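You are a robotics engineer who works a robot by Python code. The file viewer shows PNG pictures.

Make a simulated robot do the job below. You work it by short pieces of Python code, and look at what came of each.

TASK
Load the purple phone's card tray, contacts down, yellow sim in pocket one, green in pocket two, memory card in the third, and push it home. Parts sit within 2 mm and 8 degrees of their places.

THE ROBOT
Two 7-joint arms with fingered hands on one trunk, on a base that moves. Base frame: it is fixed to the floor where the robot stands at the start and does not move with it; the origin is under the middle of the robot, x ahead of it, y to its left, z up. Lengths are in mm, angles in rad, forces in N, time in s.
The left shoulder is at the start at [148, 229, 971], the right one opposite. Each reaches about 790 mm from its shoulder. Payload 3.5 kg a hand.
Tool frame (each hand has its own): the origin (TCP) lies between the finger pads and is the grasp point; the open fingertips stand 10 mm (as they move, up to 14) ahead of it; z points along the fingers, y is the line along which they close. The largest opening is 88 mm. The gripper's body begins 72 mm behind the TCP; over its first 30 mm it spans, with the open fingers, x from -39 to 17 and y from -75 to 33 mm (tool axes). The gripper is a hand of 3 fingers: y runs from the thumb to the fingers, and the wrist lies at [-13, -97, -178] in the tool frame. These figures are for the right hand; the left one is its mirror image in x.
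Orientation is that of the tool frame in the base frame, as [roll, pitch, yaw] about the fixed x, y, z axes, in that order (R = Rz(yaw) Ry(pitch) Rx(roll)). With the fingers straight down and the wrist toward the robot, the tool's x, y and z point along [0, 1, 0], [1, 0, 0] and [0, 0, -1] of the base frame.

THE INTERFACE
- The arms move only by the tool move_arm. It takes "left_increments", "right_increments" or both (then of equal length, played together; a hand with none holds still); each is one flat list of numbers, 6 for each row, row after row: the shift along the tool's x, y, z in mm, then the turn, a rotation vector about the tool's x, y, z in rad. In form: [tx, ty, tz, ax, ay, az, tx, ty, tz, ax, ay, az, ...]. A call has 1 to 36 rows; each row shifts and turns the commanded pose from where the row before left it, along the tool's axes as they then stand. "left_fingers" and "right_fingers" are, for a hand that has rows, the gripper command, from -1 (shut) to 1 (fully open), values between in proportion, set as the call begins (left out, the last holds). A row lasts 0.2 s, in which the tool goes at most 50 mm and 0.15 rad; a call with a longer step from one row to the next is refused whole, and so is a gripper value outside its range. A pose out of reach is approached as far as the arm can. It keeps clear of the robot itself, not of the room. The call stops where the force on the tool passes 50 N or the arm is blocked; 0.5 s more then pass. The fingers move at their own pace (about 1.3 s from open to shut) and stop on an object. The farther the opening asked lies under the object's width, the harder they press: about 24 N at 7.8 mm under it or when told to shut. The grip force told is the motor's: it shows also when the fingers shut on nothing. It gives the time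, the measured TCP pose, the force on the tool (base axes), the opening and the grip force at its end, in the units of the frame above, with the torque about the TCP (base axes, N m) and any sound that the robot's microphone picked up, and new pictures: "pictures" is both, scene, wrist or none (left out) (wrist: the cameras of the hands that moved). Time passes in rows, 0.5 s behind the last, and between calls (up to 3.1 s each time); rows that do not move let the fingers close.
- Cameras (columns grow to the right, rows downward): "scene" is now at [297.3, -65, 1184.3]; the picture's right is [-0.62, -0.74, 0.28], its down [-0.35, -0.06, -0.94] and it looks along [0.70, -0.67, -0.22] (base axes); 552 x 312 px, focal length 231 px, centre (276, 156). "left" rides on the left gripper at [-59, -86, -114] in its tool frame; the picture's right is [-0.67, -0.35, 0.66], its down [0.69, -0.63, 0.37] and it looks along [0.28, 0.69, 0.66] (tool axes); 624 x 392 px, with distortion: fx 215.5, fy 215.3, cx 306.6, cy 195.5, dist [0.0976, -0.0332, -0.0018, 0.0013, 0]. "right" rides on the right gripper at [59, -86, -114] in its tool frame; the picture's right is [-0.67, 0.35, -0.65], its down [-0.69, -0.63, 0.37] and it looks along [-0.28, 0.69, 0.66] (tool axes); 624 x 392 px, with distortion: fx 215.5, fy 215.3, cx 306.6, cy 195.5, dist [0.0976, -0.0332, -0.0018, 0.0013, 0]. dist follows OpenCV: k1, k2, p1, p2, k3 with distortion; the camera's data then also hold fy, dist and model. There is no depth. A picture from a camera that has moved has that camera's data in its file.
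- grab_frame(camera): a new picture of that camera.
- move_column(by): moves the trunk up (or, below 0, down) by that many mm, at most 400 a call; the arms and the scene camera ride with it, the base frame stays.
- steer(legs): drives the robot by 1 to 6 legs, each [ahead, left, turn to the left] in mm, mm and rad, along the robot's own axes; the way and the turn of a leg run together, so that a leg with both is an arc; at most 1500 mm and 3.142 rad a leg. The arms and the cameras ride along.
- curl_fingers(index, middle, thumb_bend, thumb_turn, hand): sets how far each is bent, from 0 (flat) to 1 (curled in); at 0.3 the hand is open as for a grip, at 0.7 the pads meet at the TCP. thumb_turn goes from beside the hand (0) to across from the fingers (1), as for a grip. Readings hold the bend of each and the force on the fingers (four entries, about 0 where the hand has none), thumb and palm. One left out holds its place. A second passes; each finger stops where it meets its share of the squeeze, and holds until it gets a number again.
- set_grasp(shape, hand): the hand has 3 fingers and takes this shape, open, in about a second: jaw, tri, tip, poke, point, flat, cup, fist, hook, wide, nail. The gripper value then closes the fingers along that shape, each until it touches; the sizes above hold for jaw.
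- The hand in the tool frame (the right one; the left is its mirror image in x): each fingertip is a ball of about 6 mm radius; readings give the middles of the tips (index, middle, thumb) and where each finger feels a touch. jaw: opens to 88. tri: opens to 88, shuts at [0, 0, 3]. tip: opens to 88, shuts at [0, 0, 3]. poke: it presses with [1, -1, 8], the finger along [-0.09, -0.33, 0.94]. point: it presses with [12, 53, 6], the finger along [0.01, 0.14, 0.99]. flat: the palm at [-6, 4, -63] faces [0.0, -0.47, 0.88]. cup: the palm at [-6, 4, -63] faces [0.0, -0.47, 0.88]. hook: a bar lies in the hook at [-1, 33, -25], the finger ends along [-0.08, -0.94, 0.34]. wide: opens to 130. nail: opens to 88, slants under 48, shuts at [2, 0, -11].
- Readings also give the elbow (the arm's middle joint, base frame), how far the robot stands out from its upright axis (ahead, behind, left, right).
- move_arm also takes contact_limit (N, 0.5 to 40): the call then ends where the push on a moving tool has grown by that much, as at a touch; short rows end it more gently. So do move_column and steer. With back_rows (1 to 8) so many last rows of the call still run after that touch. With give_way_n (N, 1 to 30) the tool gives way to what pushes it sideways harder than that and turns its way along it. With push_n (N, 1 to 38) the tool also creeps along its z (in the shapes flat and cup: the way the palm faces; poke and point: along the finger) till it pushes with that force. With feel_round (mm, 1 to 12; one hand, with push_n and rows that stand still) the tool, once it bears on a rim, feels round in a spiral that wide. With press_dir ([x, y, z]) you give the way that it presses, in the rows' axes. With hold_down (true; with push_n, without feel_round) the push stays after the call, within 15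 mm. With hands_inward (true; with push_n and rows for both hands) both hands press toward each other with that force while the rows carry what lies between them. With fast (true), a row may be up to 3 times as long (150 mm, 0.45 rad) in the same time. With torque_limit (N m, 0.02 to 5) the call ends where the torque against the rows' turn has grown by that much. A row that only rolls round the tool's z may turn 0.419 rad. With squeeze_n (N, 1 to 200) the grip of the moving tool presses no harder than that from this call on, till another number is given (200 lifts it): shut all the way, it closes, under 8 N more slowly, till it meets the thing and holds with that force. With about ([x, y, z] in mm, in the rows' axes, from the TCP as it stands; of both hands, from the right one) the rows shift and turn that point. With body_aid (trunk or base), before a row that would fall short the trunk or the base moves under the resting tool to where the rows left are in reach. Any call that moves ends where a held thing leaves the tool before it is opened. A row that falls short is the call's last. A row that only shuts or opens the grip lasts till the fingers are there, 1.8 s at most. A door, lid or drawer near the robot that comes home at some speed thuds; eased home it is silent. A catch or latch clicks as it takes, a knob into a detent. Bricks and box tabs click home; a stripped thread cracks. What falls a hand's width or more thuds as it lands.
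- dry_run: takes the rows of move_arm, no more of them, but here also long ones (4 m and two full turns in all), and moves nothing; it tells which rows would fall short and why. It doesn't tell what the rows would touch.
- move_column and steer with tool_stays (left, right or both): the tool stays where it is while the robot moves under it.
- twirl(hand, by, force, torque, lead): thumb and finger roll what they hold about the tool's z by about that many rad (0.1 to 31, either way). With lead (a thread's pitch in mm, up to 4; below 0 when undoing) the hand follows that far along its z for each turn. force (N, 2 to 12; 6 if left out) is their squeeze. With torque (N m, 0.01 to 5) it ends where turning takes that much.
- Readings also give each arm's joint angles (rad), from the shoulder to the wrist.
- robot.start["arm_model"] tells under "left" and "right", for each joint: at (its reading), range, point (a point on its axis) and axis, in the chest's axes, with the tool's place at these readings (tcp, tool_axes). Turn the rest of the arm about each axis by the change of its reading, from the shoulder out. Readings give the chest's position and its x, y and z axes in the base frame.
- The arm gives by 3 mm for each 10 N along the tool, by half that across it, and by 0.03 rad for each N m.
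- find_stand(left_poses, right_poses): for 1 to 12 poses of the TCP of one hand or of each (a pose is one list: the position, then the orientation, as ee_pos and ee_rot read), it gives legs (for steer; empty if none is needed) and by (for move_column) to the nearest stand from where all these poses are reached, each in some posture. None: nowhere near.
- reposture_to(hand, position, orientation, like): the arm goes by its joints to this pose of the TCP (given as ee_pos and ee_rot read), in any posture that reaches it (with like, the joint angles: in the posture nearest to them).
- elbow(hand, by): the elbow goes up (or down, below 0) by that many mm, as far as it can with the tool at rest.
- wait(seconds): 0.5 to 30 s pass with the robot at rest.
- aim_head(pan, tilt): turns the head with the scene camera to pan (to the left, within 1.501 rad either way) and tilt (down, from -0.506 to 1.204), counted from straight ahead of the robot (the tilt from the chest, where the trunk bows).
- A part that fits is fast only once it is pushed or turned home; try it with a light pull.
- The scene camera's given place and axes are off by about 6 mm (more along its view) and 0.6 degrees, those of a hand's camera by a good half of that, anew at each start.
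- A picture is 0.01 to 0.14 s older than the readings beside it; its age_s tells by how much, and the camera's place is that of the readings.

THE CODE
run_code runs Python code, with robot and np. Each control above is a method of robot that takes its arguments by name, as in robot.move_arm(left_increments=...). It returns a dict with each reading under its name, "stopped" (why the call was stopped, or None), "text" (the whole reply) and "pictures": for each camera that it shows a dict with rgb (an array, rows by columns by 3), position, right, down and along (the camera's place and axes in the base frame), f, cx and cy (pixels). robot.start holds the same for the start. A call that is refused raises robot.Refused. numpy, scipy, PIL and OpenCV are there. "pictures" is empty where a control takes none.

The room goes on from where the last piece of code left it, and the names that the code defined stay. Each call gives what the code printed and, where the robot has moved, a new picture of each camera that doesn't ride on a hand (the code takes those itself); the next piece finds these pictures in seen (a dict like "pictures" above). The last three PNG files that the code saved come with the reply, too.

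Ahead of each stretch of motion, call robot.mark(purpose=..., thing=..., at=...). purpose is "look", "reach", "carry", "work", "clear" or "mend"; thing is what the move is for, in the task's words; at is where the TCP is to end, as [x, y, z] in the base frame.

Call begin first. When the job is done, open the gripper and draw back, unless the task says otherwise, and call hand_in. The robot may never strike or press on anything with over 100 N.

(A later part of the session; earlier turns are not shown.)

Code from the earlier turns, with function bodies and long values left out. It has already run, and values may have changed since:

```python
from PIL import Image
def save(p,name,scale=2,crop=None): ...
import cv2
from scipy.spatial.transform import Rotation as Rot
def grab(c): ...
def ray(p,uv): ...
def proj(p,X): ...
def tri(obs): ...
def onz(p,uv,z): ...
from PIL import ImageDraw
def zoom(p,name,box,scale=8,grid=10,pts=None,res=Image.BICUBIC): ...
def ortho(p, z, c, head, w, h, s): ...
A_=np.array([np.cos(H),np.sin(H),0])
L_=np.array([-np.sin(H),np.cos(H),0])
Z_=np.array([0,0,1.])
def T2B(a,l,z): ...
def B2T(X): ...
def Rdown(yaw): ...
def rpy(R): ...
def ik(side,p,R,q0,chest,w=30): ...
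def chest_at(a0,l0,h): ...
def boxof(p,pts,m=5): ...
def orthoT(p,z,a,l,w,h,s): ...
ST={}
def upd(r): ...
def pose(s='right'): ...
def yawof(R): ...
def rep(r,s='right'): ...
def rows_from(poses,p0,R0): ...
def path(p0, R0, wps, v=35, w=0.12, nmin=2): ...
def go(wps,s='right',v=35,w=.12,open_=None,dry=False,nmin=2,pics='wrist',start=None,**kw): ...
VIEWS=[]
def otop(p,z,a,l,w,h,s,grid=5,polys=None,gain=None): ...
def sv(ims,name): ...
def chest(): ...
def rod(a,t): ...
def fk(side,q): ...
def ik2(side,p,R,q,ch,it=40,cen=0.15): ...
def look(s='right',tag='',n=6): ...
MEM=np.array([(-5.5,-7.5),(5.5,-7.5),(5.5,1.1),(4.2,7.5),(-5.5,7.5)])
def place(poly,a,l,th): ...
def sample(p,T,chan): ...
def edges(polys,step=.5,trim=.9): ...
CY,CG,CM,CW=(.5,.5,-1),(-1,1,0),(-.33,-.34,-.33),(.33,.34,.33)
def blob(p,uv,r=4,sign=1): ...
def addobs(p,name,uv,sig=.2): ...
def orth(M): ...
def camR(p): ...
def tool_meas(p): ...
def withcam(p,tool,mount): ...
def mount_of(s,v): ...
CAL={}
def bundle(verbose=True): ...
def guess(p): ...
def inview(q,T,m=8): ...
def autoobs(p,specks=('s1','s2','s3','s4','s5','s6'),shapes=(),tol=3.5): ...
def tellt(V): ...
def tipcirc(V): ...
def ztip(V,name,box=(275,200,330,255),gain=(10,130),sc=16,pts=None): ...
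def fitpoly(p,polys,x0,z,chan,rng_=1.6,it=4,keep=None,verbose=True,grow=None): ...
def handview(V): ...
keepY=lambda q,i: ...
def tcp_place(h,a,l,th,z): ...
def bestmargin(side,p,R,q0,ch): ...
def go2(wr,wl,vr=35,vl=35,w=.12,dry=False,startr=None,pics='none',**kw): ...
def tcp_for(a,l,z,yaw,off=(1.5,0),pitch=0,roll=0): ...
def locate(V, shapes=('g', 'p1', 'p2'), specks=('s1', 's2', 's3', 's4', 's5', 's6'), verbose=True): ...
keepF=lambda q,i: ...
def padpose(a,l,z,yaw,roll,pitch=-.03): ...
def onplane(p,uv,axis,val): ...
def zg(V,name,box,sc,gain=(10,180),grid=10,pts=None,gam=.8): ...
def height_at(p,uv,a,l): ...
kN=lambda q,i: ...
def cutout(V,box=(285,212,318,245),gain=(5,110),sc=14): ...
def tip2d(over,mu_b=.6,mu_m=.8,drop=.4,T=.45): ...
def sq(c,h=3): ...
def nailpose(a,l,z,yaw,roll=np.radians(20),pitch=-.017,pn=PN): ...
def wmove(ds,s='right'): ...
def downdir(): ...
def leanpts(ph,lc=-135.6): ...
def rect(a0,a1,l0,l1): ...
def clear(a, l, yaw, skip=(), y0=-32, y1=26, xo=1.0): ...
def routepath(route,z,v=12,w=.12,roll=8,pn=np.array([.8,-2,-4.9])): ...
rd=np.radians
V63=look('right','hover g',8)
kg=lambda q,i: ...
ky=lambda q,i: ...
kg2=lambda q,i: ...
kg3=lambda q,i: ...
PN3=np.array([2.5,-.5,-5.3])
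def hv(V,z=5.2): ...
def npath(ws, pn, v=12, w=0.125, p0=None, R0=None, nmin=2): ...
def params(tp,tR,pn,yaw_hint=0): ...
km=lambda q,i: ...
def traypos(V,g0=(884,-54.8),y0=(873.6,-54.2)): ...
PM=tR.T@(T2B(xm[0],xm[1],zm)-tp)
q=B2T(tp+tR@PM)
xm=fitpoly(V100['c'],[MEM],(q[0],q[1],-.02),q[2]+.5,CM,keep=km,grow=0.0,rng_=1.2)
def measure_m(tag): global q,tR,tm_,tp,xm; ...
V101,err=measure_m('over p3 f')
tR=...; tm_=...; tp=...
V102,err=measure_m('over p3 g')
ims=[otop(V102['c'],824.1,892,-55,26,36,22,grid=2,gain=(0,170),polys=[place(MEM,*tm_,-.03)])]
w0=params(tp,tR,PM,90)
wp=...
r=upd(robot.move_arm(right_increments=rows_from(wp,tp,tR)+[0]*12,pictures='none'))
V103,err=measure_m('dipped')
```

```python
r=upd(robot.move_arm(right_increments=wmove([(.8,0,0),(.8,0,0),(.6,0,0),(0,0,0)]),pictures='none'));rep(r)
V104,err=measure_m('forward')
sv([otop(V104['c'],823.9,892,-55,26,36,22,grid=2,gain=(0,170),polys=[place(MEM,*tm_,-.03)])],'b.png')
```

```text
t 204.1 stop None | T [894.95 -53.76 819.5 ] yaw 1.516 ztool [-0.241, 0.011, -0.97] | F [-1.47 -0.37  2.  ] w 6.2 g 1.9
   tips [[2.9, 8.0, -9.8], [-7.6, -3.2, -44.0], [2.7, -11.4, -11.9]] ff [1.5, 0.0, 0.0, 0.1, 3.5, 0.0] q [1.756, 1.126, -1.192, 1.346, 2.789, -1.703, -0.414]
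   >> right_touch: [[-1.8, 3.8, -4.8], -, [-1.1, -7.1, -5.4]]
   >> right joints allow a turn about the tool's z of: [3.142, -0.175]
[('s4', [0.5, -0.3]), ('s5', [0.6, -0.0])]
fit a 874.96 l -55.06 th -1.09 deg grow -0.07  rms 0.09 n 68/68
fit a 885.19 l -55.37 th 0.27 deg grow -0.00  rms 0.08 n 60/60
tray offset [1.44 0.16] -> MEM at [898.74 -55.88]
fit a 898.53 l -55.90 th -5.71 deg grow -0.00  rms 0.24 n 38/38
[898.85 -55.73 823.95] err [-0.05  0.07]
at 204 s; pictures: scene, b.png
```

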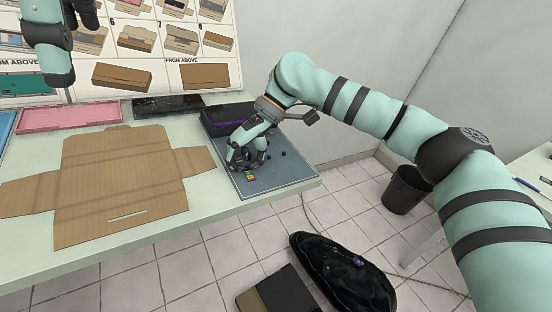

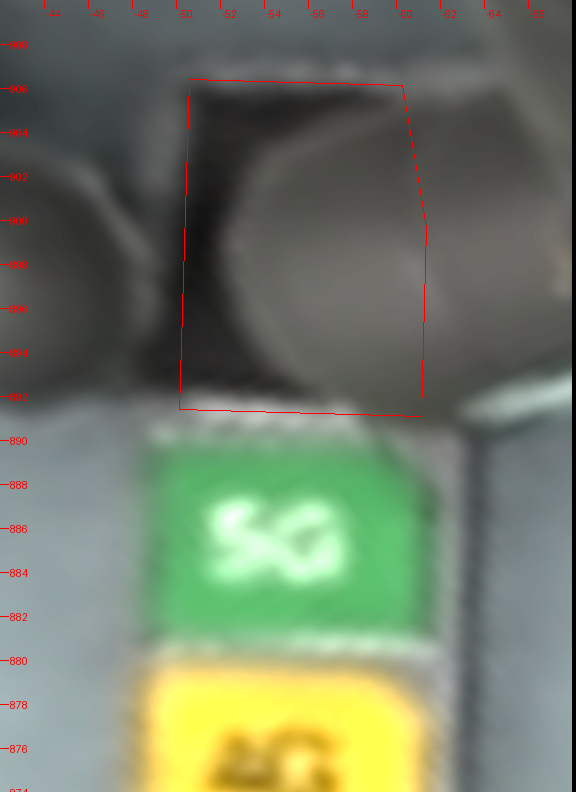

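```python
robot.mark(purpose='clear',thing='memory card',at=[float(x) for x in tp+T2B(-3,0,5)])
r=upd(robot.move_arm(right_increments=wmove([(0,0,0),(0,0,0),(0,0,1.5),(-1,0,2.5),(-2,0,1)]),right_fingers=21/44-1,pictures='none'));rep(r)
V105=look('right','released p3',16)
tp,tR=locate(V105,shapes=(),specks=('s4','s5'));tm_=traypos(V105,g0=(885.2,-55.4),y0=(875,-55))
xm=fitpoly(V105['c'],[MEM],(*tm_,-.02),824.1,CM,keep=lambda q,i:q[0]<1,grow=0.0,rng_=1.2)
Image.fromarray(cv2.resize(V105['rgb'][130:300,220:400],None,fx=5,fy=5,interpolation=cv2.INTER_CUBIC)).save('a.png')
sv([otop(V105['c'],824.1,892,-55,26,40,22,grid=2,gain=(0,170),polys=[place(MEM,*tm_,-.02)]),otop(V105['c'],824.1,892,-55,26,40,22,grid=2,gain=(0,150))],'b.png')
```

```text
t 206.2 stop None | T [893.22 -54.56 825.  ] yaw 1.516 ztool [-0.239, 0.011, -0.971] | F [0.28 0.65 0.7 ] w 22.9 g 0.1
   tips [[2.7, 17.8, -10.4], [-6.9, -3.0, -39.8], [1.7, -17.1, -11.0]] ff [0.1, 0.0, 0.0, 0.1, 0.1, 0.0] q [1.761, 1.138, -1.189, 1.363, 2.794, -1.703, -0.401]
   >> right joints allow a turn about the tool's z of: [3.142, -0.175]
[('s4', [-0.9, 0.9]), ('s5', [-0.7, 0.6])]
tool [892.72 -54.43 824.6 ] yaw 86.9 ztool [-0.239, 0.01, -0.971] corr [0.13 0.44 0.22] rms 0.31
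fit a 874.62 l -55.25 th -0.87 deg grow -0.05  rms 0.08 n 68/68
fit a 884.99 l -55.52 th 0.20 deg grow 0.02  rms 0.05 n 60/60
tray offset [ 1.17 -0.01] -> MEM at [898.47 -56.05]
fit a 898.57 l -56.00 th -2.56 deg grow -0.00  rms 0.15 n 50/50
at 206 s; pictures: scene, a.png, b.png
```

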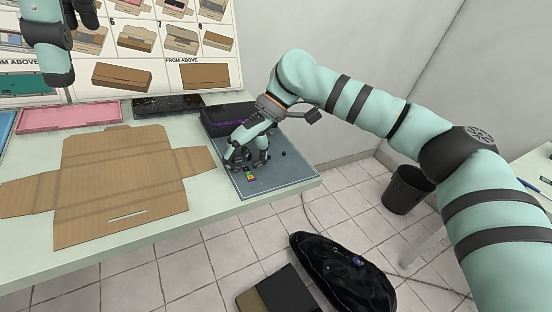

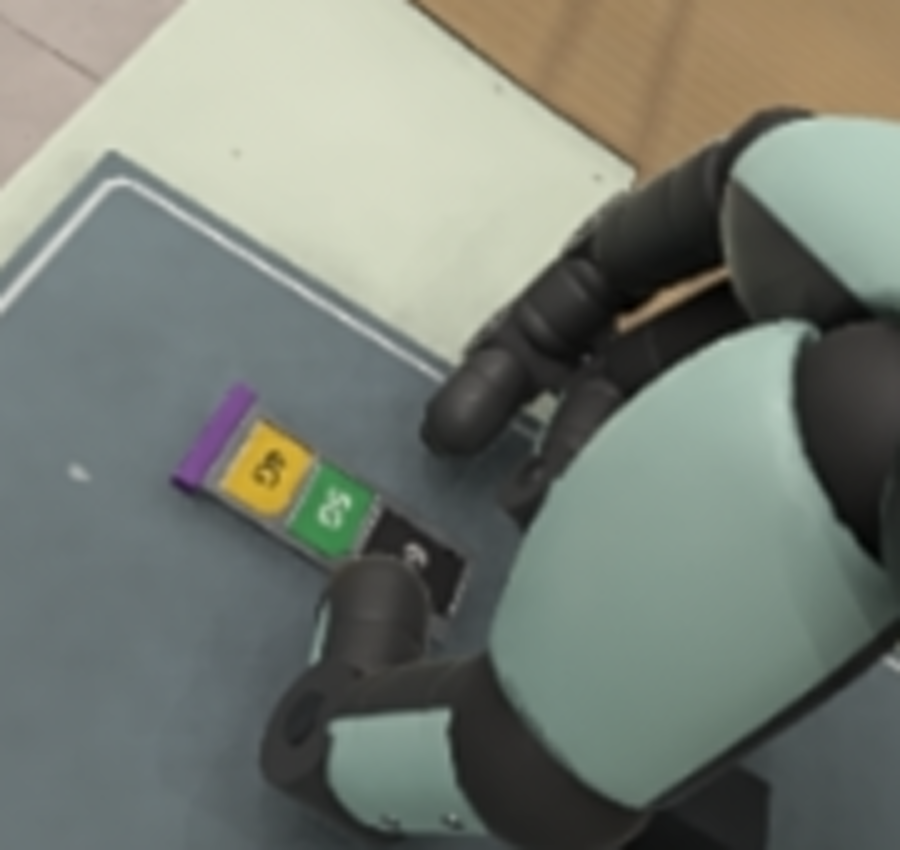

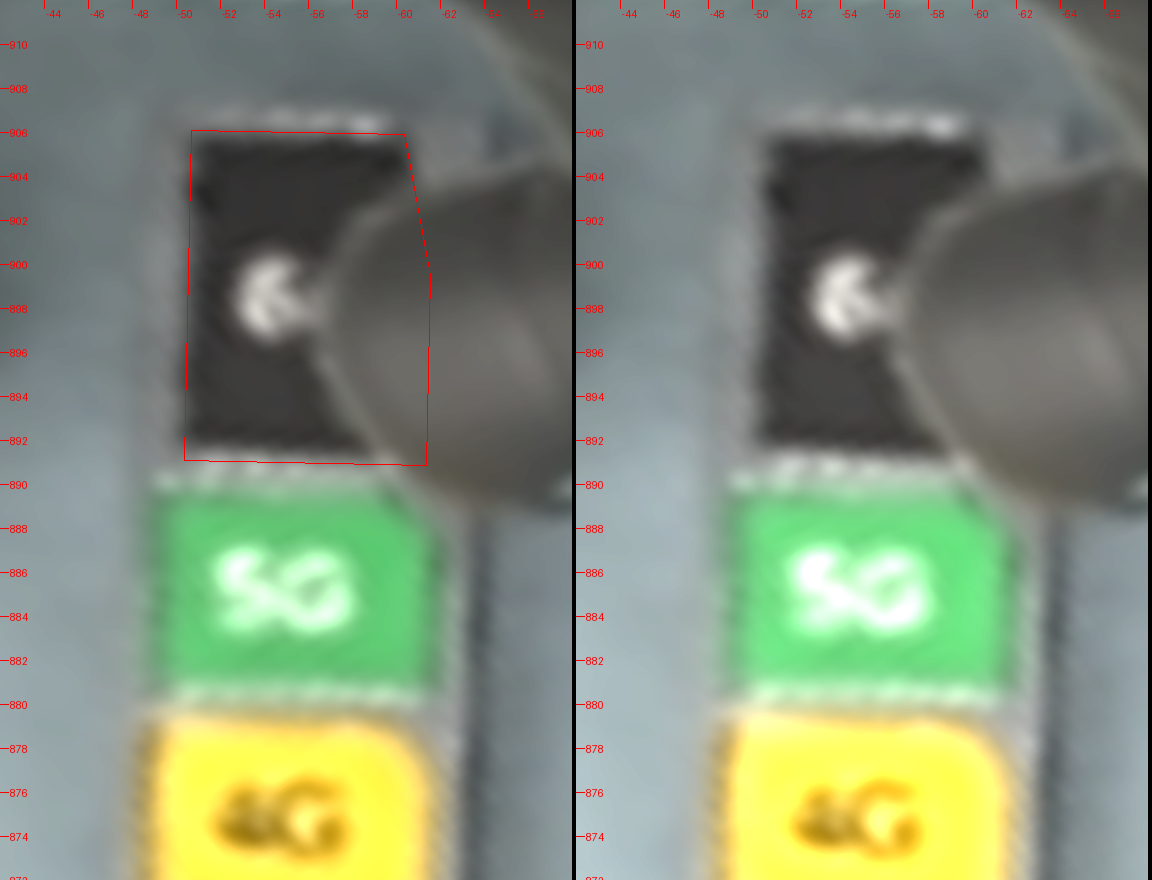

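```python
S0=T2B(1018,-72,850)
for i,V in enumerate(VIEWS):
    if V['cam']=='scene': continue
    try: c=V.get('c') or guess(V)
    except Exception as e: continue
    d=S0-c['position']
    if d@c['along']<20: continue
    uv=proj(c,[S0,S0+T2B(0,1,0),S0+T2B(0,0,1)])
    if 10<uv[0,0]<614 and 10<uv[0,1]<382: print(i,V['cam'],V['tag'],'c' in V,uv[0].round(0),np.linalg.norm(uv[1:]-uv[0],axis=1).round(2),B2T(c['position']).round(0))
```

```text
0 right  False [237. 145.] [1.14 0.72] [ 864.  -91. 1014.]
1 right hover y True [237. 145.] [1.14 0.72] [ 864.  -90. 1014.]
2 right low y True [282. 102.] [1.44 1.18] [ 866. -104.  945.]
3 right down y True [295.  97.] [1.47 1.26] [ 865. -101.  936.]
4 right down y2 True [298.  93.] [1.49 1.29] [ 864. -101.  932.]
5 right shut y False [299.  92.] [1.5  1.31] [ 864. -101.  931.]
7 left  False [399. 130.] [0.58 0.34] [ 709.   36. 1212.]
8 right lift y False [291. 102.] [1.43 1.19] [ 864. -101.  941.]
9 right open y True [292. 101.] [1.43 1.2 ] [ 863. -101.  940.]
10 right down y3 True [300.  94.] [1.46 1.29] [ 864. -110.  932.]
11 right shut y2 True [300.  93.] [1.46 1.29] [ 864. -110.  932.]
12 right held y True [296.  92.] [1.46 1.28] [ 863. -113.  933.]
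13 right lifted y True [275. 111.] [1.32 1.04] [ 865. -116.  959.]
14 right over yf True [277.  95.] [1.62 1.32] [874. -93. 934.]
15 right down yf True [279.  87.] [1.66 1.38] [873. -95. 930.]
16 right down yf2 True [279.  87.] [1.65 1.37] [872. -95. 930.]
17 right shut yf True [280.  89.] [1.64 1.36] [872. -94. 931.]
18 right up yf True [279.  89.] [1.64 1.35] [872. -95. 932.]
19 right up yf2 False [279.  90.] [1.64 1.35] [873. -94. 932.]
20 right open yf True [277.  90.] [1.63 1.34] [872. -95. 933.]
21 right shut yf3 True [280.  88.] [1.66 1.37] [873. -94. 930.]
22 right up yf3 True [278.  90.] [1.64 1.34] [873. -94. 932.]
23 right over ped True [283. 107.] [1.5  1.22] [871. -85. 939.]
24 right on ped True [285. 108.] [1.5  1.23] [871. -84. 938.]
26 left  False [419. 110.] [0.64 0.38] [ 713.   79. 1203.]
27 right lean left True [370. 116.] [1.61 1.5 ] [856. -35. 851.]
28 right pad shut False [371. 115.] [1.61 1.5 ] [855. -36. 851.]
29 right raised False [362. 115.] [1.58 1.47] [856. -35. 857.]
30 right toppled True [365. 104.] [1.48 1.33] [833. -38. 858.]
31 right over y -90 True [ 89. 202.] [4.21 1.22] [992. -47. 940.]
32 right down y -90 True [ 84. 193.] [4.67 1.45] [993. -48. 930.]
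33 right down y -90 b True [ 96. 196.] [4.5  1.41] [996. -47. 929.]
34 right shut y -90 False [101. 197.] [4.45 1.41] [997. -47. 929.]
35 right up y -90 True [ 99. 199.] [4.41 1.36] [997. -47. 931.]
36 right y over p1 True [154.  97.] [2.64 1.61] [945. -23. 942.]
38 left  False [418. 109.] [0.64 0.38] [ 713.   79. 1202.]
39 right over y6 True [171.  83.] [2.72 1.71] [932. -33. 936.]
40 right down y6 True [170.  80.] [2.78 1.75] [932. -34. 935.]
41 right down y6 False [150.  87.] [3.13 1.92] [946. -33. 930.]
42 right shut y6 False [149.  86.] [3.16 1.93] [945. -33. 930.]
43 right up y6 True [152.  92.] [3.07 1.85] [947. -33. 932.]
44 right y at edge True [112. 164.] [3.59 1.35] [979. -42. 943.]
45 right over y8 True [123. 157.] [2.79 1.62] [924. -50. 946.]
46 right down y8 True [124. 152.] [2.82 1.69] [924. -49. 943.]
47 right down y8b True [120. 156.] [2.81 1.63] [925. -58. 949.]
48 right down y8c True [127. 122.] [3.22 1.75] [945. -45. 939.]
49 right shut y8 False [125. 120.] [3.22 1.77] [943. -45. 939.]
50 right up y8 False [132. 123.] [3.13 1.72] [945. -43. 939.]
51 right wait y8 True [130. 123.] [3.15 1.72] [945. -44. 939.]
52 right y at edge2 True [114. 222.] [3.66 1.11] [985. -48. 947.]
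53 right tipped2 True [109. 221.] [3.72 1.14] [984. -49. 947.]
55 right over lean True [284. 113.] [1.44 1.15] [870. -79. 946.]
56 right before push True [294.  99.] [1.53 1.3 ] [869. -80. 932.]
57 right after push True [290. 101.] [1.57 1.31] [874. -81. 933.]
58 right toppled2 True [291. 103.] [1.42 1.19] [860. -81. 942.]
59 right toppled2 True [294.  99.] [1.36 1.16] [850. -82. 943.]
60 right pre True [294.  99.] [1.36 1.16] [850. -82. 943.]
61 right hover y True [409. 224.] [0.84 1.15] [ 902. -218.  943.]
62 right pressed y True [414. 222.] [0.84 1.2 ] [ 903. -219.  938.]
63 right shut y True [415. 221.] [0.84 1.2 ] [ 903. -220.  938.]
64 right slid y True [359. 120.] [0.98 1.03] [797. -37. 937.]
65 right over p1 True [369. 145.] [0.96 1.  ] [810. -14. 943.]
66 right over p1 b True [367. 153.] [0.9  0.99] [808.  13. 924.]
67 right over p1 c True [366. 149.] [0.92 0.99] [807.   1. 930.]
68 right over p1 d True [367. 150.] [0.92 0.99] [806.   2. 930.]
69 right over p1 e True [366. 150.] [0.92 0.99] [806.   2. 931.]
70 right released p1 True [358. 148.] [0.9  0.94] [801.  -3. 938.]
71 right released p1 True [358. 148.] [0.9  0.94] [801.  -3. 938.]
72 right hover g True [450. 246.] [0.75 1.18] [ 874. -255.  942.]
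73 right pressed g True [454. 246.] [0.76 1.21] [ 876. -255.  938.]
74 right shut g True [453. 246.] [0.76 1.21] [ 876. -255.  938.]
75 right slid g True [458. 306.] [1.42 1.5 ] [ 856. -170.  939.]
76 right over p2 True [454. 362.] [1.95 1.75] [ 865. -138.  941.]
77 right on p2 True [455. 366.] [1.98 1.76] [ 866. -139.  941.]
78 right released p2 True [453. 364.] [1.96 1.75] [ 867. -140.  942.]
79 right finger over g True [428. 334.] [1.55 1.49] [ 857. -139.  952.]
80 right dragged g True [431. 333.] [1.54 1.52] [ 857. -141.  949.]
81 right dragged g2 True [431. 330.] [1.52 1.51] [ 857. -142.  950.]
82 right point True [399. 280.] [1.04 1.1 ] [ 858. -189.  952.]
83 right pad on g True [408. 272.] [1.01 1.14] [ 858. -195.  944.]
84 right pad drag True [410. 271.] [1.   1.15] [ 858. -197.  942.]
85 right pad over g True [409. 271.] [0.98 1.18] [ 859. -214.  911.]
86 right pad on g True [412. 269.] [0.98 1.19] [ 859. -215.  908.]
87 right pad drag True [412. 266.] [0.95 1.18] [ 859. -217.  907.]
88 right pad drag2 True [412. 263.] [0.94 1.17] [ 859. -220.  906.]
89 right above tray True [422. 345.] [1.55 1.28] [ 856. -148.  969.]
90 right hover tray True [458. 358.] [1.88 1.7 ] [ 856. -140.  942.]
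91 right tray pinched True [466. 360.] [1.94 1.78] [ 856. -139.  938.]
92 right tray lifted True [482. 376.] [1.94 1.79] [ 837. -139.  941.]
93 right tray held True [482. 376.] [1.94 1.79] [ 837. -139.  941.]
94 right tray held2 True [482. 376.] [1.94 1.79] [ 837. -139.  941.]
95 right tray set True [476. 377.] [1.92 1.74] [ 837. -138.  944.]
96 right hover m True [257. 176.] [42.73 29.03] [900. -65. 943.]
97 right pressed m True [299. 189.] [48.57 33.51] [900. -63. 938.]
98 right shut m True [279. 182.] [46.03 31.78] [900. -63. 939.]
100 right slid m True [412. 180.] [0.95 1.03] [ 790. -135.  939.]
102 right find m True [397. 166.] [0.9  0.96] [ 783. -129.  944.]
103 right pressed m2 True [403. 161.] [0.92 1.01] [ 782. -130.  936.]
104 right shut m2 True [402. 163.] [0.92 1.01] [ 783. -129.  937.]
105 right slid m True [463. 312.] [1.46 1.53] [ 854. -169.  939.]
106 right over p3 True [464. 357.] [1.88 1.72] [ 853. -139.  941.]
107 right over p3 b True [465. 351.] [1.86 1.69] [ 850. -137.  941.]
108 right over p3 c True [465. 350.] [1.86 1.7 ] [ 850. -136.  940.]
109 right over p3 d True [465. 350.] [1.86 1.7 ] [ 851. -137.  940.]
110 right over p3 e True [465. 352.] [1.87 1.7 ] [ 851. -136.  941.]
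111 right over p3 f True [465. 352.] [1.87 1.71] [ 851. -136.  940.]
112 right over p3 g True [465. 352.] [1.86 1.69] [ 848. -136.  942.]
113 right dipped True [484. 348.] [1.97 1.78] [ 861. -138.  944.]
114 right forward True [482. 348.] [1.98 1.79] [ 863. -137.  944.]
115 right released p3 True [476. 350.] [1.93 1.7 ] [ 860. -137.  949.]
at 206 s; pictures: none, as the robot has not moved
```

```python
def front(c,a,l,z,w,h,s,gain=(0,160),grid=2,polys=None,slope=0.):
    ls=l+w/2-(np.arange(int(w*s))+.5)/s;zs=z+h/2-(np.arange(int(h*s))+.5)/s;LL,ZZ=np.meshgrid(ls,zs)
    AA=a+slope*(LL-l)
    P=AA.reshape(-1,1)*A_+LL.reshape(-1,1)*L_+ZZ.reshape(-1,1)*Z_
    uv=proj(c,P).reshape(*LL.shape,2).astype(np.float32)
    im=cv2.remap(c['fl'].astype(np.float32),uv[...,0],uv[...,1],cv2.INTER_CUBIC)
    im=Image.fromarray(np.clip((im-gain[0])*255/(gain[1]-gain[0]),0,255).astype(np.uint8));d=ImageDraw.Draw(im)
    px=lambda ll,zz:((l-ll+w/2)*s,(z-zz+h/2)*s)
    for ll in np.arange(np.ceil((l-w/2)/(grid*2))*grid*2,l+w/2,grid*2): X=px(ll,0)[0];d.line([(X,0),(X,6)],fill=(255,255,0));d.text((X+2,6),'%g'%ll,fill=(255,255,0))
    for zz in np.arange(np.ceil((z-h/2)/grid)*grid,z+h/2,grid): Y=px(0,zz)[1];d.line([(0,Y),(6,Y)],fill=(255,255,0));d.text((8,Y-5),'%g'%zz,fill=(255,255,0))
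    for pl in polys or []: d.line([px(*q) for q in list(pl)+[pl[0]]],fill=(255,0,0))
    return np.array(im)
idx=[27,30,14,36,39,48,76,90,115,32]
ims=[front(VIEWS[i]['c'],1018,-72,850,56,20,12) for i in idx]
Image.fromarray(np.vstack([np.hstack(ims[i:i+2]) for i in range(0,10,2)])).save('b.png')
```

```text
at 206 s; pictures: b.png
```

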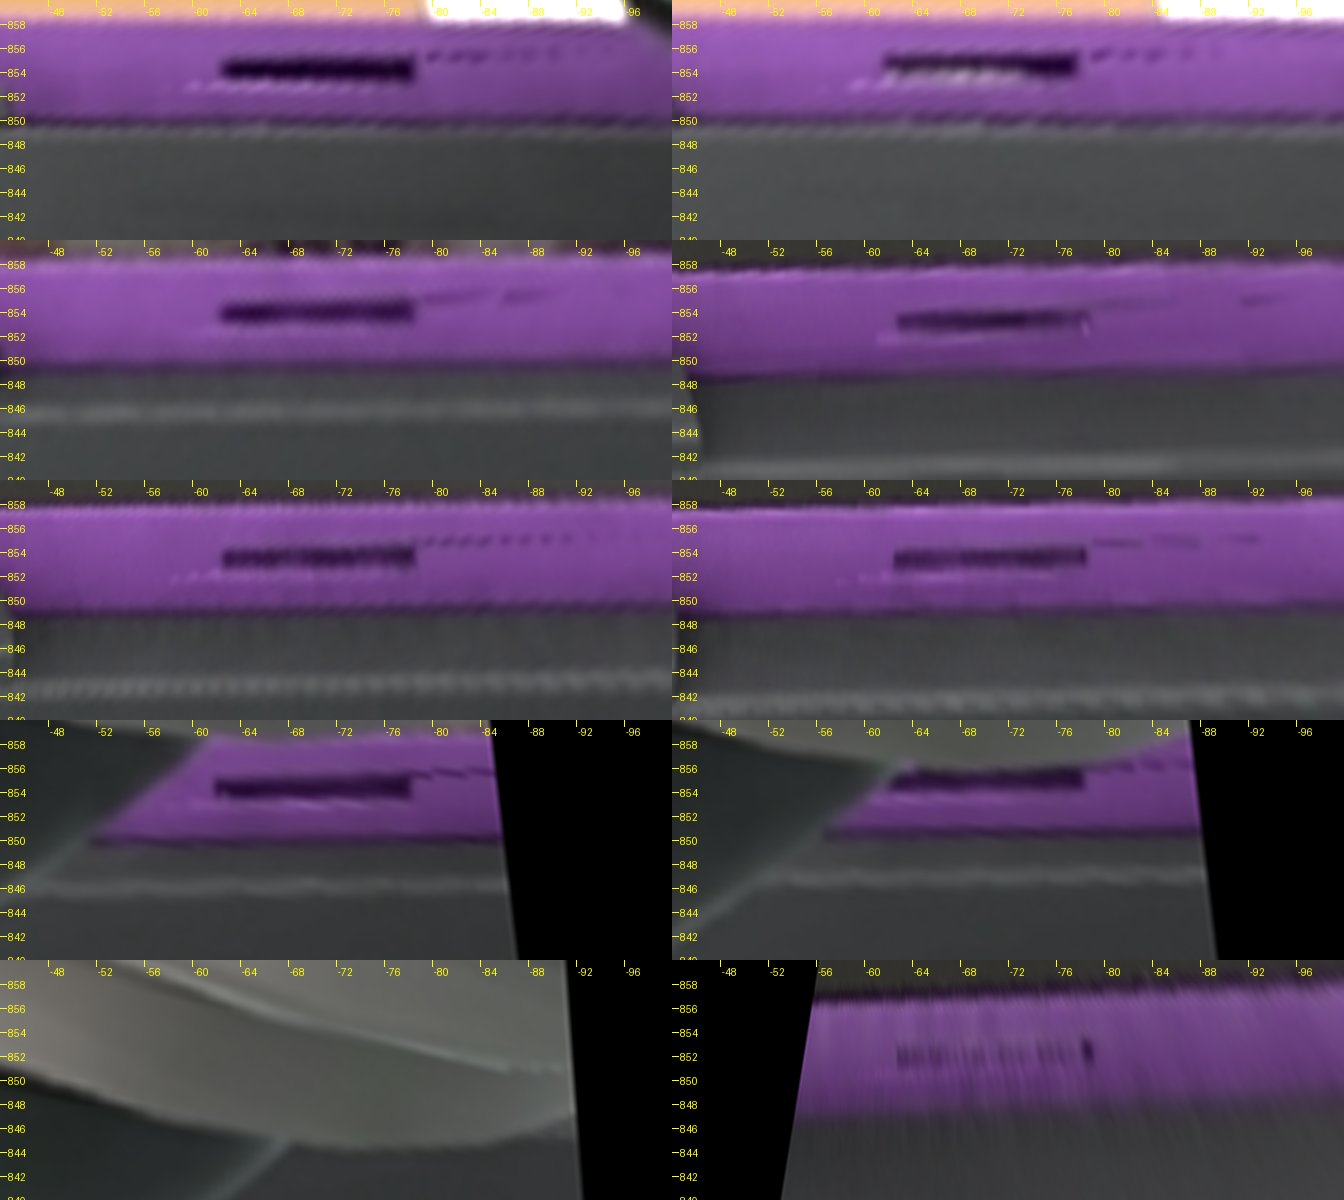

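```python
w0=params(tp,tR,PN3,90);print(np.round(w0,1))
ws=[w0,(879,-55.3,830,89,8,0),(878.8,-55.3,823,89,8,0),(881,-56,845,89,8,0),(930,-64,855,90,8,0),(985,-70,853.5,90.6,8,0),(1012,-70,853.5,90.6,8,0)]
pp=npath(ws,PN3,v=12,w=.12);print(len(pp))
d=robot.dry_run(right_increments=rows_from(pp,tp,tR));print(d['text']);print([B2T(p+R@PN3).round(0).tolist() for p,R in pp[-8:]])
print(robot.start['arm_model']['left'])
VL=look('left','left now',8);Image.fromarray(cv2.resize(VL['rgb'],None,fx=2,fy=2,interpolation=cv2.INTER_CUBIC)).save('a.png')
sv([otop(guess(VL),821,1000,30,460,380,2.4,grid=50)],'b.png')
```

```text
[891.5 -54.9 830.3  86.9  13.8   0.2]
17
right hand would fall short: row 15, 16 (row 15: the arm is stretched; short by 6.0 mm and 0.0 rad; the last pose is in reach with the trunk moved by -50.0 mm; with body_aid the robot looks for a place from which the rows are in reach)
right fingertips at the last pose, as now bent (base frame): [[920.0, -427.0, 858.0], [925.0, -450.0, 887.0], [907.0, -459.0, 859.0]]
[[943.0, -66.0, 855.0], [955.0, -68.0, 854.0], [966.0, -69.0, 854.0], [978.0, -70.0, 854.0], [990.0, -70.0, 854.0], [1001.0, -70.0, 854.0], [1009.0, -70.0, 854.0], [1012.0, -70.0, 854.0]]
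{'at': [2.95327, 0.75067, -1.59157, 1.51966, -1.85319, 1.90241, -2.4021], 'range': [[-1.15192, 2.96706], [-0.40143, 2.56563], [-2.56563, 2.56563], [0.03491, 2.51327], [-2.86234, 2.86234], [-2.86234, 2.86234], [-3.00197, 3.00197]], 'point': [[36.3, 174.5, -0.1], [39.9, 230.3, 37.5], [54.8, 244.4, 125.5], [92.5, 248.8, 334.8], [107.1, 165.5, 380.1], [128.4, -24.1, 417.1], [176.6, -24.2, 390.7]], 'axis': [[0.0005, -0.9558, -0.2942], [-0.983, -0.0545, 0.1754], [-0.1651, -0.1561, -0.9738], [0.9811, 0.075, -0.1784], [-0.1092, 0.9756, -0.1904], [-0.1585, 0.6414, 0.7506], [-0.8774, 0.0016, 0.4797]], 'slides': [False, False, False, False, False, False, False], 'tcp': [289.9, -37.2, 295.0], 'tool_axes': [[0.0007, 1.0, -0.002], [0.9112, 0.0002, 0.412], [0.412, -0.0021, -0.9112]]}
at 206 s; pictures: scene, a.png, b.png
```

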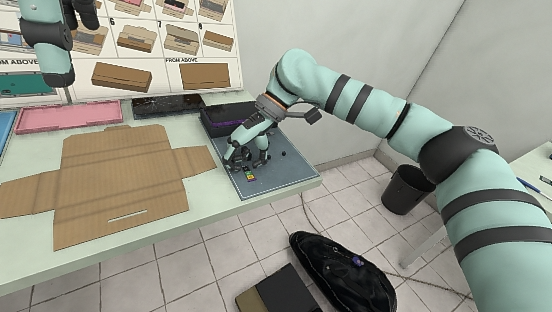

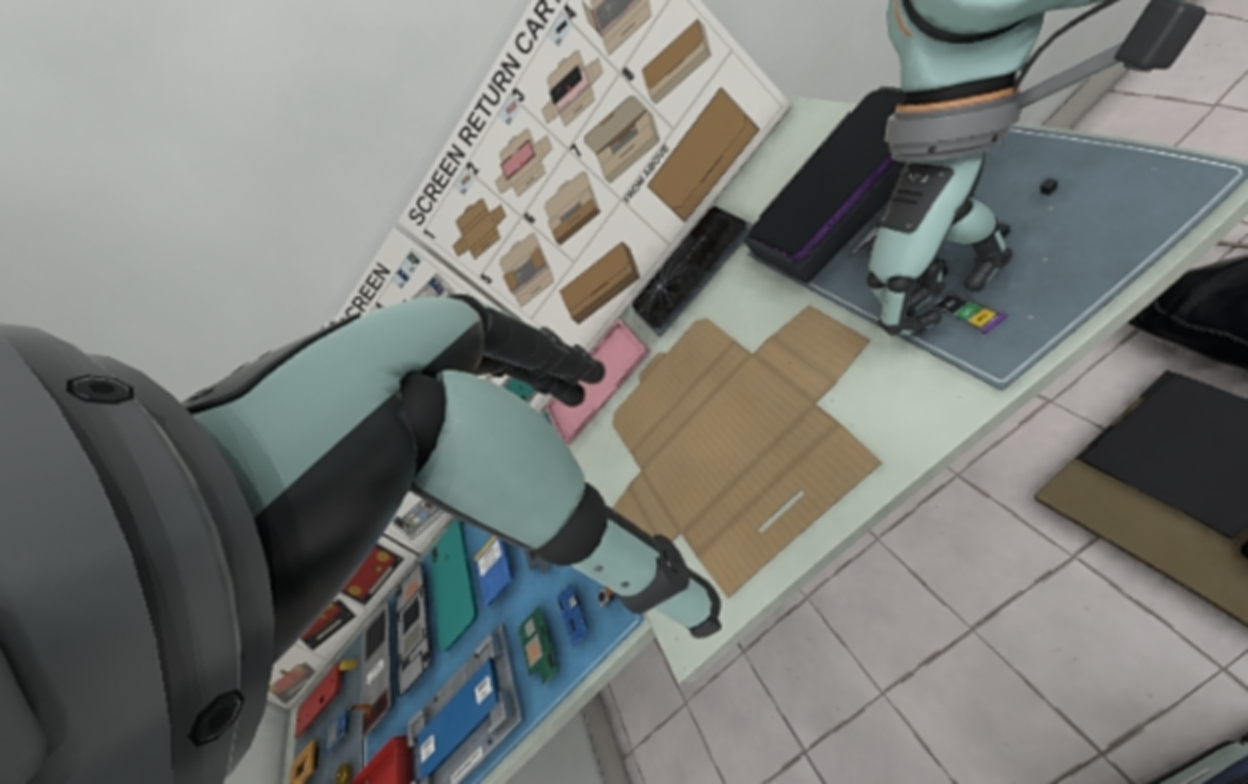

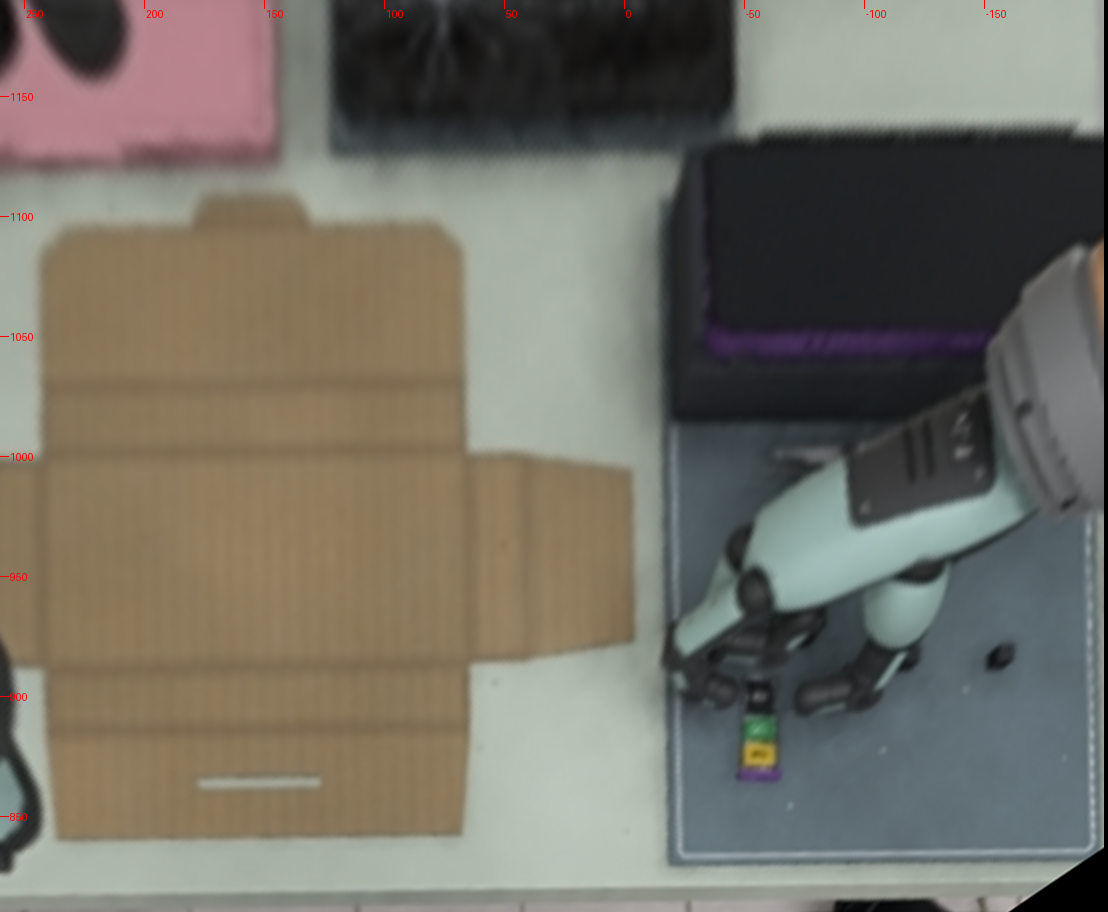

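```python
cp,cR=chest();qr=np.array(ST['right_joint angles']);print(B2T(cp))
for da,dl in [(0,0),(60,0),(80,0),(80,15),(100,10)]:
    ch=(cp+T2B(da,dl,0),cR);q_=qr.copy()
    for P in [(879,-55.3,823),(950,-65,853),(989,-70,853.5),(1012,-70,853.5)]:
        p,R=nailpose(*P,rd(90),rd(8),0,PN3);q_,e,m,el=ik2('right',p,R,q_,ch)
        print(da,dl,P[0],q_.round(2),round(e,1),round(m,2),el.round(0))
c=V63['c']
sv([otop(c,0,600,0,700,700,1.4,grid=50)],'b.png')
print(ST['stands out'],ST['robot x, y, heading'])
```

```text
[410.04 159.12 966.4 ]
0 0 879 [ 1.54  1.11 -0.86  1.47  2.61 -1.78 -0.35] 0.0 0.25 [ 669. -286.  942.]
0 0 950 [ 1.65  0.83 -0.63  0.96  2.59 -2.22 -0.26] 0.0 0.27 [ 720. -215.  937.]
0 0 989 [ 1.82  0.62 -0.48  0.45  2.41 -2.39 -0.41] 0.0 0.42 [ 746. -149.  969.]
0 0 1012 [ 1.82  0.41  0.7   0.45  1.32 -2.64 -0.42] 49.4 0.22 [ 751. -121.  954.]
60 0 879 [ 1.51  1.31 -0.92  1.78  2.62 -1.58 -0.36] 0.0 0.24 [ 689. -323.  963.]
60 0 950 [ 1.54  1.06 -0.72  1.38  2.65 -1.98 -0.23] 0.0 0.21 [ 739. -275.  938.]
60 0 989 [ 1.58  0.89 -0.59  1.12  2.61 -2.2  -0.19] 0.0 0.25 [ 766. -237.  927.]
60 0 1012 [ 1.63  0.79 -0.52  0.94  2.56 -2.31 -0.2 ] 0.0 0.3 [ 782. -209.  930.]
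80 0 879 [ 1.5   1.37 -0.94  1.87  2.62 -1.52 -0.36] 0.0 0.25 [ 695. -332.  971.]
80 0 950 [ 1.52  1.13 -0.74  1.5   2.66 -1.9  -0.23] 0.0 0.2 [ 745. -291.  943.]
80 0 989 [ 1.54  0.96 -0.62  1.26  2.63 -2.12 -0.18] 0.0 0.23 [ 773. -256.  926.]
80 0 1012 [ 1.57  0.86 -0.55  1.1   2.6  -2.25 -0.17] 0.0 0.27 [ 789. -231.  923.]
80 15 879 [ 1.47  1.4  -0.91  1.85  2.64 -1.55 -0.39] 0.0 0.22 [ 687. -322.  971.]
80 15 950 [ 1.5   1.14 -0.71  1.48  2.68 -1.94 -0.24] 0.0 0.18 [ 740. -280.  941.]
80 15 989 [ 1.53  0.97 -0.59  1.24  2.65 -2.17 -0.19] 0.0 0.21 [ 769. -245.  925.]
80 15 1012 [ 1.57  0.88 -0.53  1.08  2.62 -2.28 -0.18] 0.0 0.24 [ 786. -220.  924.]
100 10 879 [ 1.47  1.45 -0.93  1.95  2.63 -1.48 -0.39] 0.0 0.23 [ 696. -333.  979.]
100 10 950 [ 1.48  1.21 -0.74  1.59  2.68 -1.86 -0.25] 0.0 0.18 [ 747. -298.  947.]
100 10 989 [ 1.49  1.04 -0.62  1.37  2.66 -2.08 -0.18] 0.0 0.2 [ 776. -267.  927.]
100 10 1012 [ 1.52  0.94 -0.55  1.23  2.63 -2.2  -0.15] 0.0 0.23 [ 794. -243.  920.]
[706.0, 246.0, 345.0, 480.0] [359.0, 34.7, -0.462]
at 206 s; pictures: b.png
```

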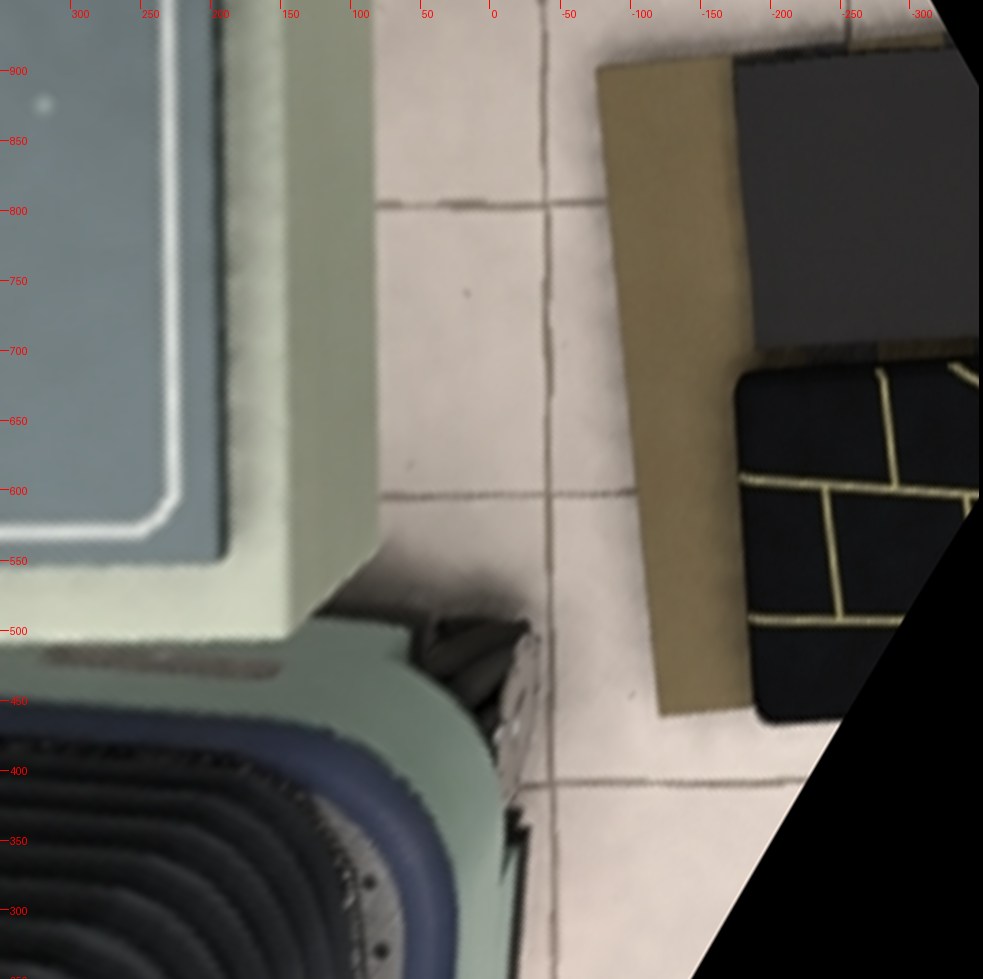

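```python
SL=np.array([1017.3,-70.35,854.3])
HS=np.array([(3,10,-11,7),(3,18,-12,7),(3,27,-14,8),(4,38,-22,9),(5,45,-38,10),(3,42,-58,14),(-9,24,-25,8),(-9,12,-28,7),(-9,33,-40,10),(-9,38,-58,14),(2,-12,-12,7),(2,-22,-14,7),(2,-33,-16,9),(0,-42,-38,12),(-3,-35,-62,20),(-8,10,-75,28),(-10,-20,-90,35),(-11,-50,-120,42),(-13,-80,-155,45),(-13,-97,-178,52),(59,-86,-120,25)],float)
HL=np.array([(0,0,3,14),(0,25,-8,16),(0,42,-30,18),(0,40,-58,20),(0,-25,-10,14),(0,-42,-38,14),(3,-35,-62,22),(8,10,-75,30),(10,-20,-90,36),(11,-50,-120,42),(13,-80,-155,46),(13,-97,-178,55),(-61,-90,-120,25)],float)
Mt=np.array([A_,L_,Z_])
def sph(S,p,R): return (p+S[:,:3]@R.T)@Mt.T,S[:,3]
RH=[sph(HS,*nailpose(a,-70.4,853.5,rd(90),rd(8),0,PN3)) for a in (988,1010,940)]
ch2=(cp+T2B(80,10,0),cR);ql=np.array(ST['left_joint angles'])
mo=CAL['mo'];print(mo.keys())
VLg=guess(VL)
def evalL(p,R,verbose=False):
    c=withcam(VL,(p,R),mo['left']);C=Mt@c['position']
    if (T2B(*SL)-c['position'])@c['along']<30: return None
    uv=proj(c,[T2B(*SL),T2B(*(SL+[0,0,1])),T2B(*(SL+[0,1,0])),T2B(*(SL+[-22,0,0])),T2B(*(SL+[0,-12,0])),T2B(*(SL+[0,12,0]))])
    v=SL-C;dist=np.linalg.norm(v);v/=dist
    ez=uv[1]-uv[0];el_=uv[2]-uv[0];rz=abs(np.cross(np.r_[ez,0],np.r_[el_,0])[2])/np.linalg.norm(el_)
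    X,rr=sph(HL,p,R)
    cl=min((np.linalg.norm(X[:,None]-Y[None],axis=2)-rr[:,None]-r2[None]).min() for Y,r2 in RH)
    ct=(X[:,2]-rr-np.where((X[:,0]+rr>1010)&(X[:,1]-rr<-15),860,np.where(X[:,0]+rr>1120,840,824))).min()
    Y,r2=RH[0];oc=1e9
    for tgt in (SL+[0,8,0],SL+[0,-8,0],SL+[-4,8,0]):
        u=C-tgt;u/=np.linalg.norm(u);w=Y-tgt;t=np.clip(w@u,0,None);oc=min(oc,(np.linalg.norm(w-t[:,None]*u,axis=1)-r2).min())
    mg=min(uv[:,0].min(),624-uv[:,0].max(),uv[:,1].min(),392-uv[:,1].max())
    return dict(rz=rz,rl=np.linalg.norm(el_),uv=uv[0].round(0),dist=dist,elev=np.degrees(np.arcsin(-v[2])),az=np.degrees(np.arctan2(-v[1],v[0])),cl=cl,ct=ct,oc=oc,mg=mg,C=C.round(0),amax=(X[:,0]+rr).max())
cam_t=np.array([-59,-86,-114.]);cr=np.array([-.67,-.35,.66]);cd=np.array([.69,-.63,.37]);ca=np.array([.28,.69,.66])
def mkpose(az,el,dist,x,y,psi):
    v=T2B(np.cos(el)*np.cos(az),-np.cos(el)*np.sin(az),-np.sin(el));dt=ca+x*cr+y*cd;dt/=np.linalg.norm(dt)
    o=-cam_t-(-cam_t@dt)*dt;o/=np.linalg.norm(o);up=Z_-(Z_@v)*v;up/=np.linalg.norm(up);lf=np.cross(up,v)
    ow=np.cos(psi)*up+np.sin(psi)*lf
    R=np.array([v,ow,np.cross(v,ow)]).T@np.array([dt,o,np.cross(dt,o)])
    C=T2B(*SL)-dist*v;return C-R@cam_t,R
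rng=np.random.default_rng(0);res=[]
for k in range(9000):
    prm=(rd(rng.uniform(50,68)),rd(rng.uniform(8,24)),rng.uniform(90,170),rng.uniform(0,1.2),rng.uniform(-.7,.7),rd(rng.uniform(0,100)))
    p,R=mkpose(*prm);e=evalL(p,R)
    if e and e['cl']>35 and e['ct']>22 and e['oc']>1.5 and e['mg']>18 and e['amax']<1180: res.append((e['rz']*np.sqrt(e['rl']),prm,e,p,R))
res.sort(key=lambda x:-x[0]);print(len(res))
pl,Rl=pose('left');good=[]
for sc,prm,e,p,R in res[:40]:
    q_=ql.copy();ok=True
    sl=Rot.from_matrix(R@Rl.T).as_rotvec();p0=pl+T2B(80,10,0)
    for u in np.linspace(.2,1,5): q_,er,m,el=ik2('left',p0+(p-p0)*u,Rot.from_rotvec(sl*u).as_matrix()@Rl,q_,ch2,it=25)
    print(round(sc,2),{k:(round(v,1) if np.isscalar(v) else v.tolist()) for k,v in e.items() if k in('rz','rl','uv','elev','az','dist','cl','ct')},'tcp',B2T(p).round(0),'rot %.0f'%np.degrees(np.linalg.norm(sl)),'ik',round(er,1),round(m,2),el.round(0))
    good.append((er,m,p,R,q_))
```

```text
dict_keys(['right', 'left'])
9
3.71 {'rz': np.float64(3.4), 'rl': np.float64(1.2), 'uv': [546.0, 102.0], 'dist': np.float64(130.4), 'elev': np.float64(11.2), 'az': np.float64(68.2), 'cl': np.float64(35.8), 'ct': np.float64(31.5)} tcp [1101.  -17.  929.] rot 83 ik 279.2 0.0 [ 691.  154. 1113.]
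3.27 {'rz': np.float64(3.4), 'rl': np.float64(1.0), 'uv': [576.0, 101.0], 'dist': np.float64(158.8), 'elev': np.float64(9.3), 'az': np.float64(67.6), 'cl': np.float64(40.2), 'ct': np.float64(29.3)} tcp [1061.    1.  967.] rot 101 ik 321.0 0.0 [ 651.  127. 1092.]
3.13 {'rz': np.float64(2.8), 'rl': np.float64(1.2), 'uv': [535.0, 81.0], 'dist': np.float64(141.7), 'elev': np.float64(7.7), 'az': np.float64(67.8), 'cl': np.float64(49.8), 'ct': np.float64(26.0)} tcp [1107.    8.  904.] rot 73 ik 246.8 0.0 [ 720.  177. 1121.]
3.09 {'rz': np.float64(3.0), 'rl': np.float64(1.0), 'uv': [541.0, 152.0], 'dist': np.float64(142.5), 'elev': np.float64(8.6), 'az': np.float64(67.2), 'cl': np.float64(35.1), 'ct': np.float64(27.4)} tcp [1092.  -10.  925.] rot 83 ik 319.0 0.0 [ 653.  127. 1091.]
2.87 {'rz': np.float64(2.5), 'rl': np.float64(1.3), 'uv': [535.0, 102.0], 'dist': np.float64(142.0), 'elev': np.float64(9.6), 'az': np.float64(67.9), 'cl': np.float64(53.4), 'ct': np.float64(25.4)} tcp [1111.    9.  881.] rot 64 ik 235.8 0.0 [ 783.  244. 1124.]
2.76 {'rz': np.float64(2.7), 'rl': np.float64(1.0), 'uv': [549.0, 86.0], 'dist': np.float64(159.6), 'elev': np.float64(10.7), 'az': np.float64(68.3), 'cl': np.float64(54.9), 'ct': np.float64(36.3)} tcp [1098.   19.  923.] rot 77 ik 262.6 0.0 [ 696.  167. 1130.]
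2.59 {'rz': np.float64(2.3), 'rl': np.float64(1.2), 'uv': [527.0, 88.0], 'dist': np.float64(158.3), 'elev': np.float64(8.0), 'az': np.float64(65.4), 'cl': np.float64(61.2), 'ct': np.float64(29.9)} tcp [1099.   28.  891.] rot 66 ik 226.5 0.0 [ 734.  196. 1132.]
2.54 {'rz': np.float64(2.6), 'rl': np.float64(0.9), 'uv': [539.0, 147.0], 'dist': np.float64(160.9), 'elev': np.float64(11.2), 'az': np.float64(67.1), 'cl': np.float64(40.4), 'ct': np.float64(37.6)} tcp [1086.    4.  930.] rot 82 ik 303.6 0.0 [ 661.  137. 1105.]
2.46 {'rz': np.float64(2.5), 'rl': np.float64(0.9), 'uv': [532.0, 155.0], 'dist': np.float64(166.8), 'elev': np.float64(8.4), 'az': np.float64(64.9), 'cl': np.float64(40.0), 'ct': np.float64(30.4)} tcp [1076.   11.  931.] rot 84 ik 319.1 0.0 [ 651.  127. 1092.]
at 206 s; pictures: none, as the robot has not moved
```

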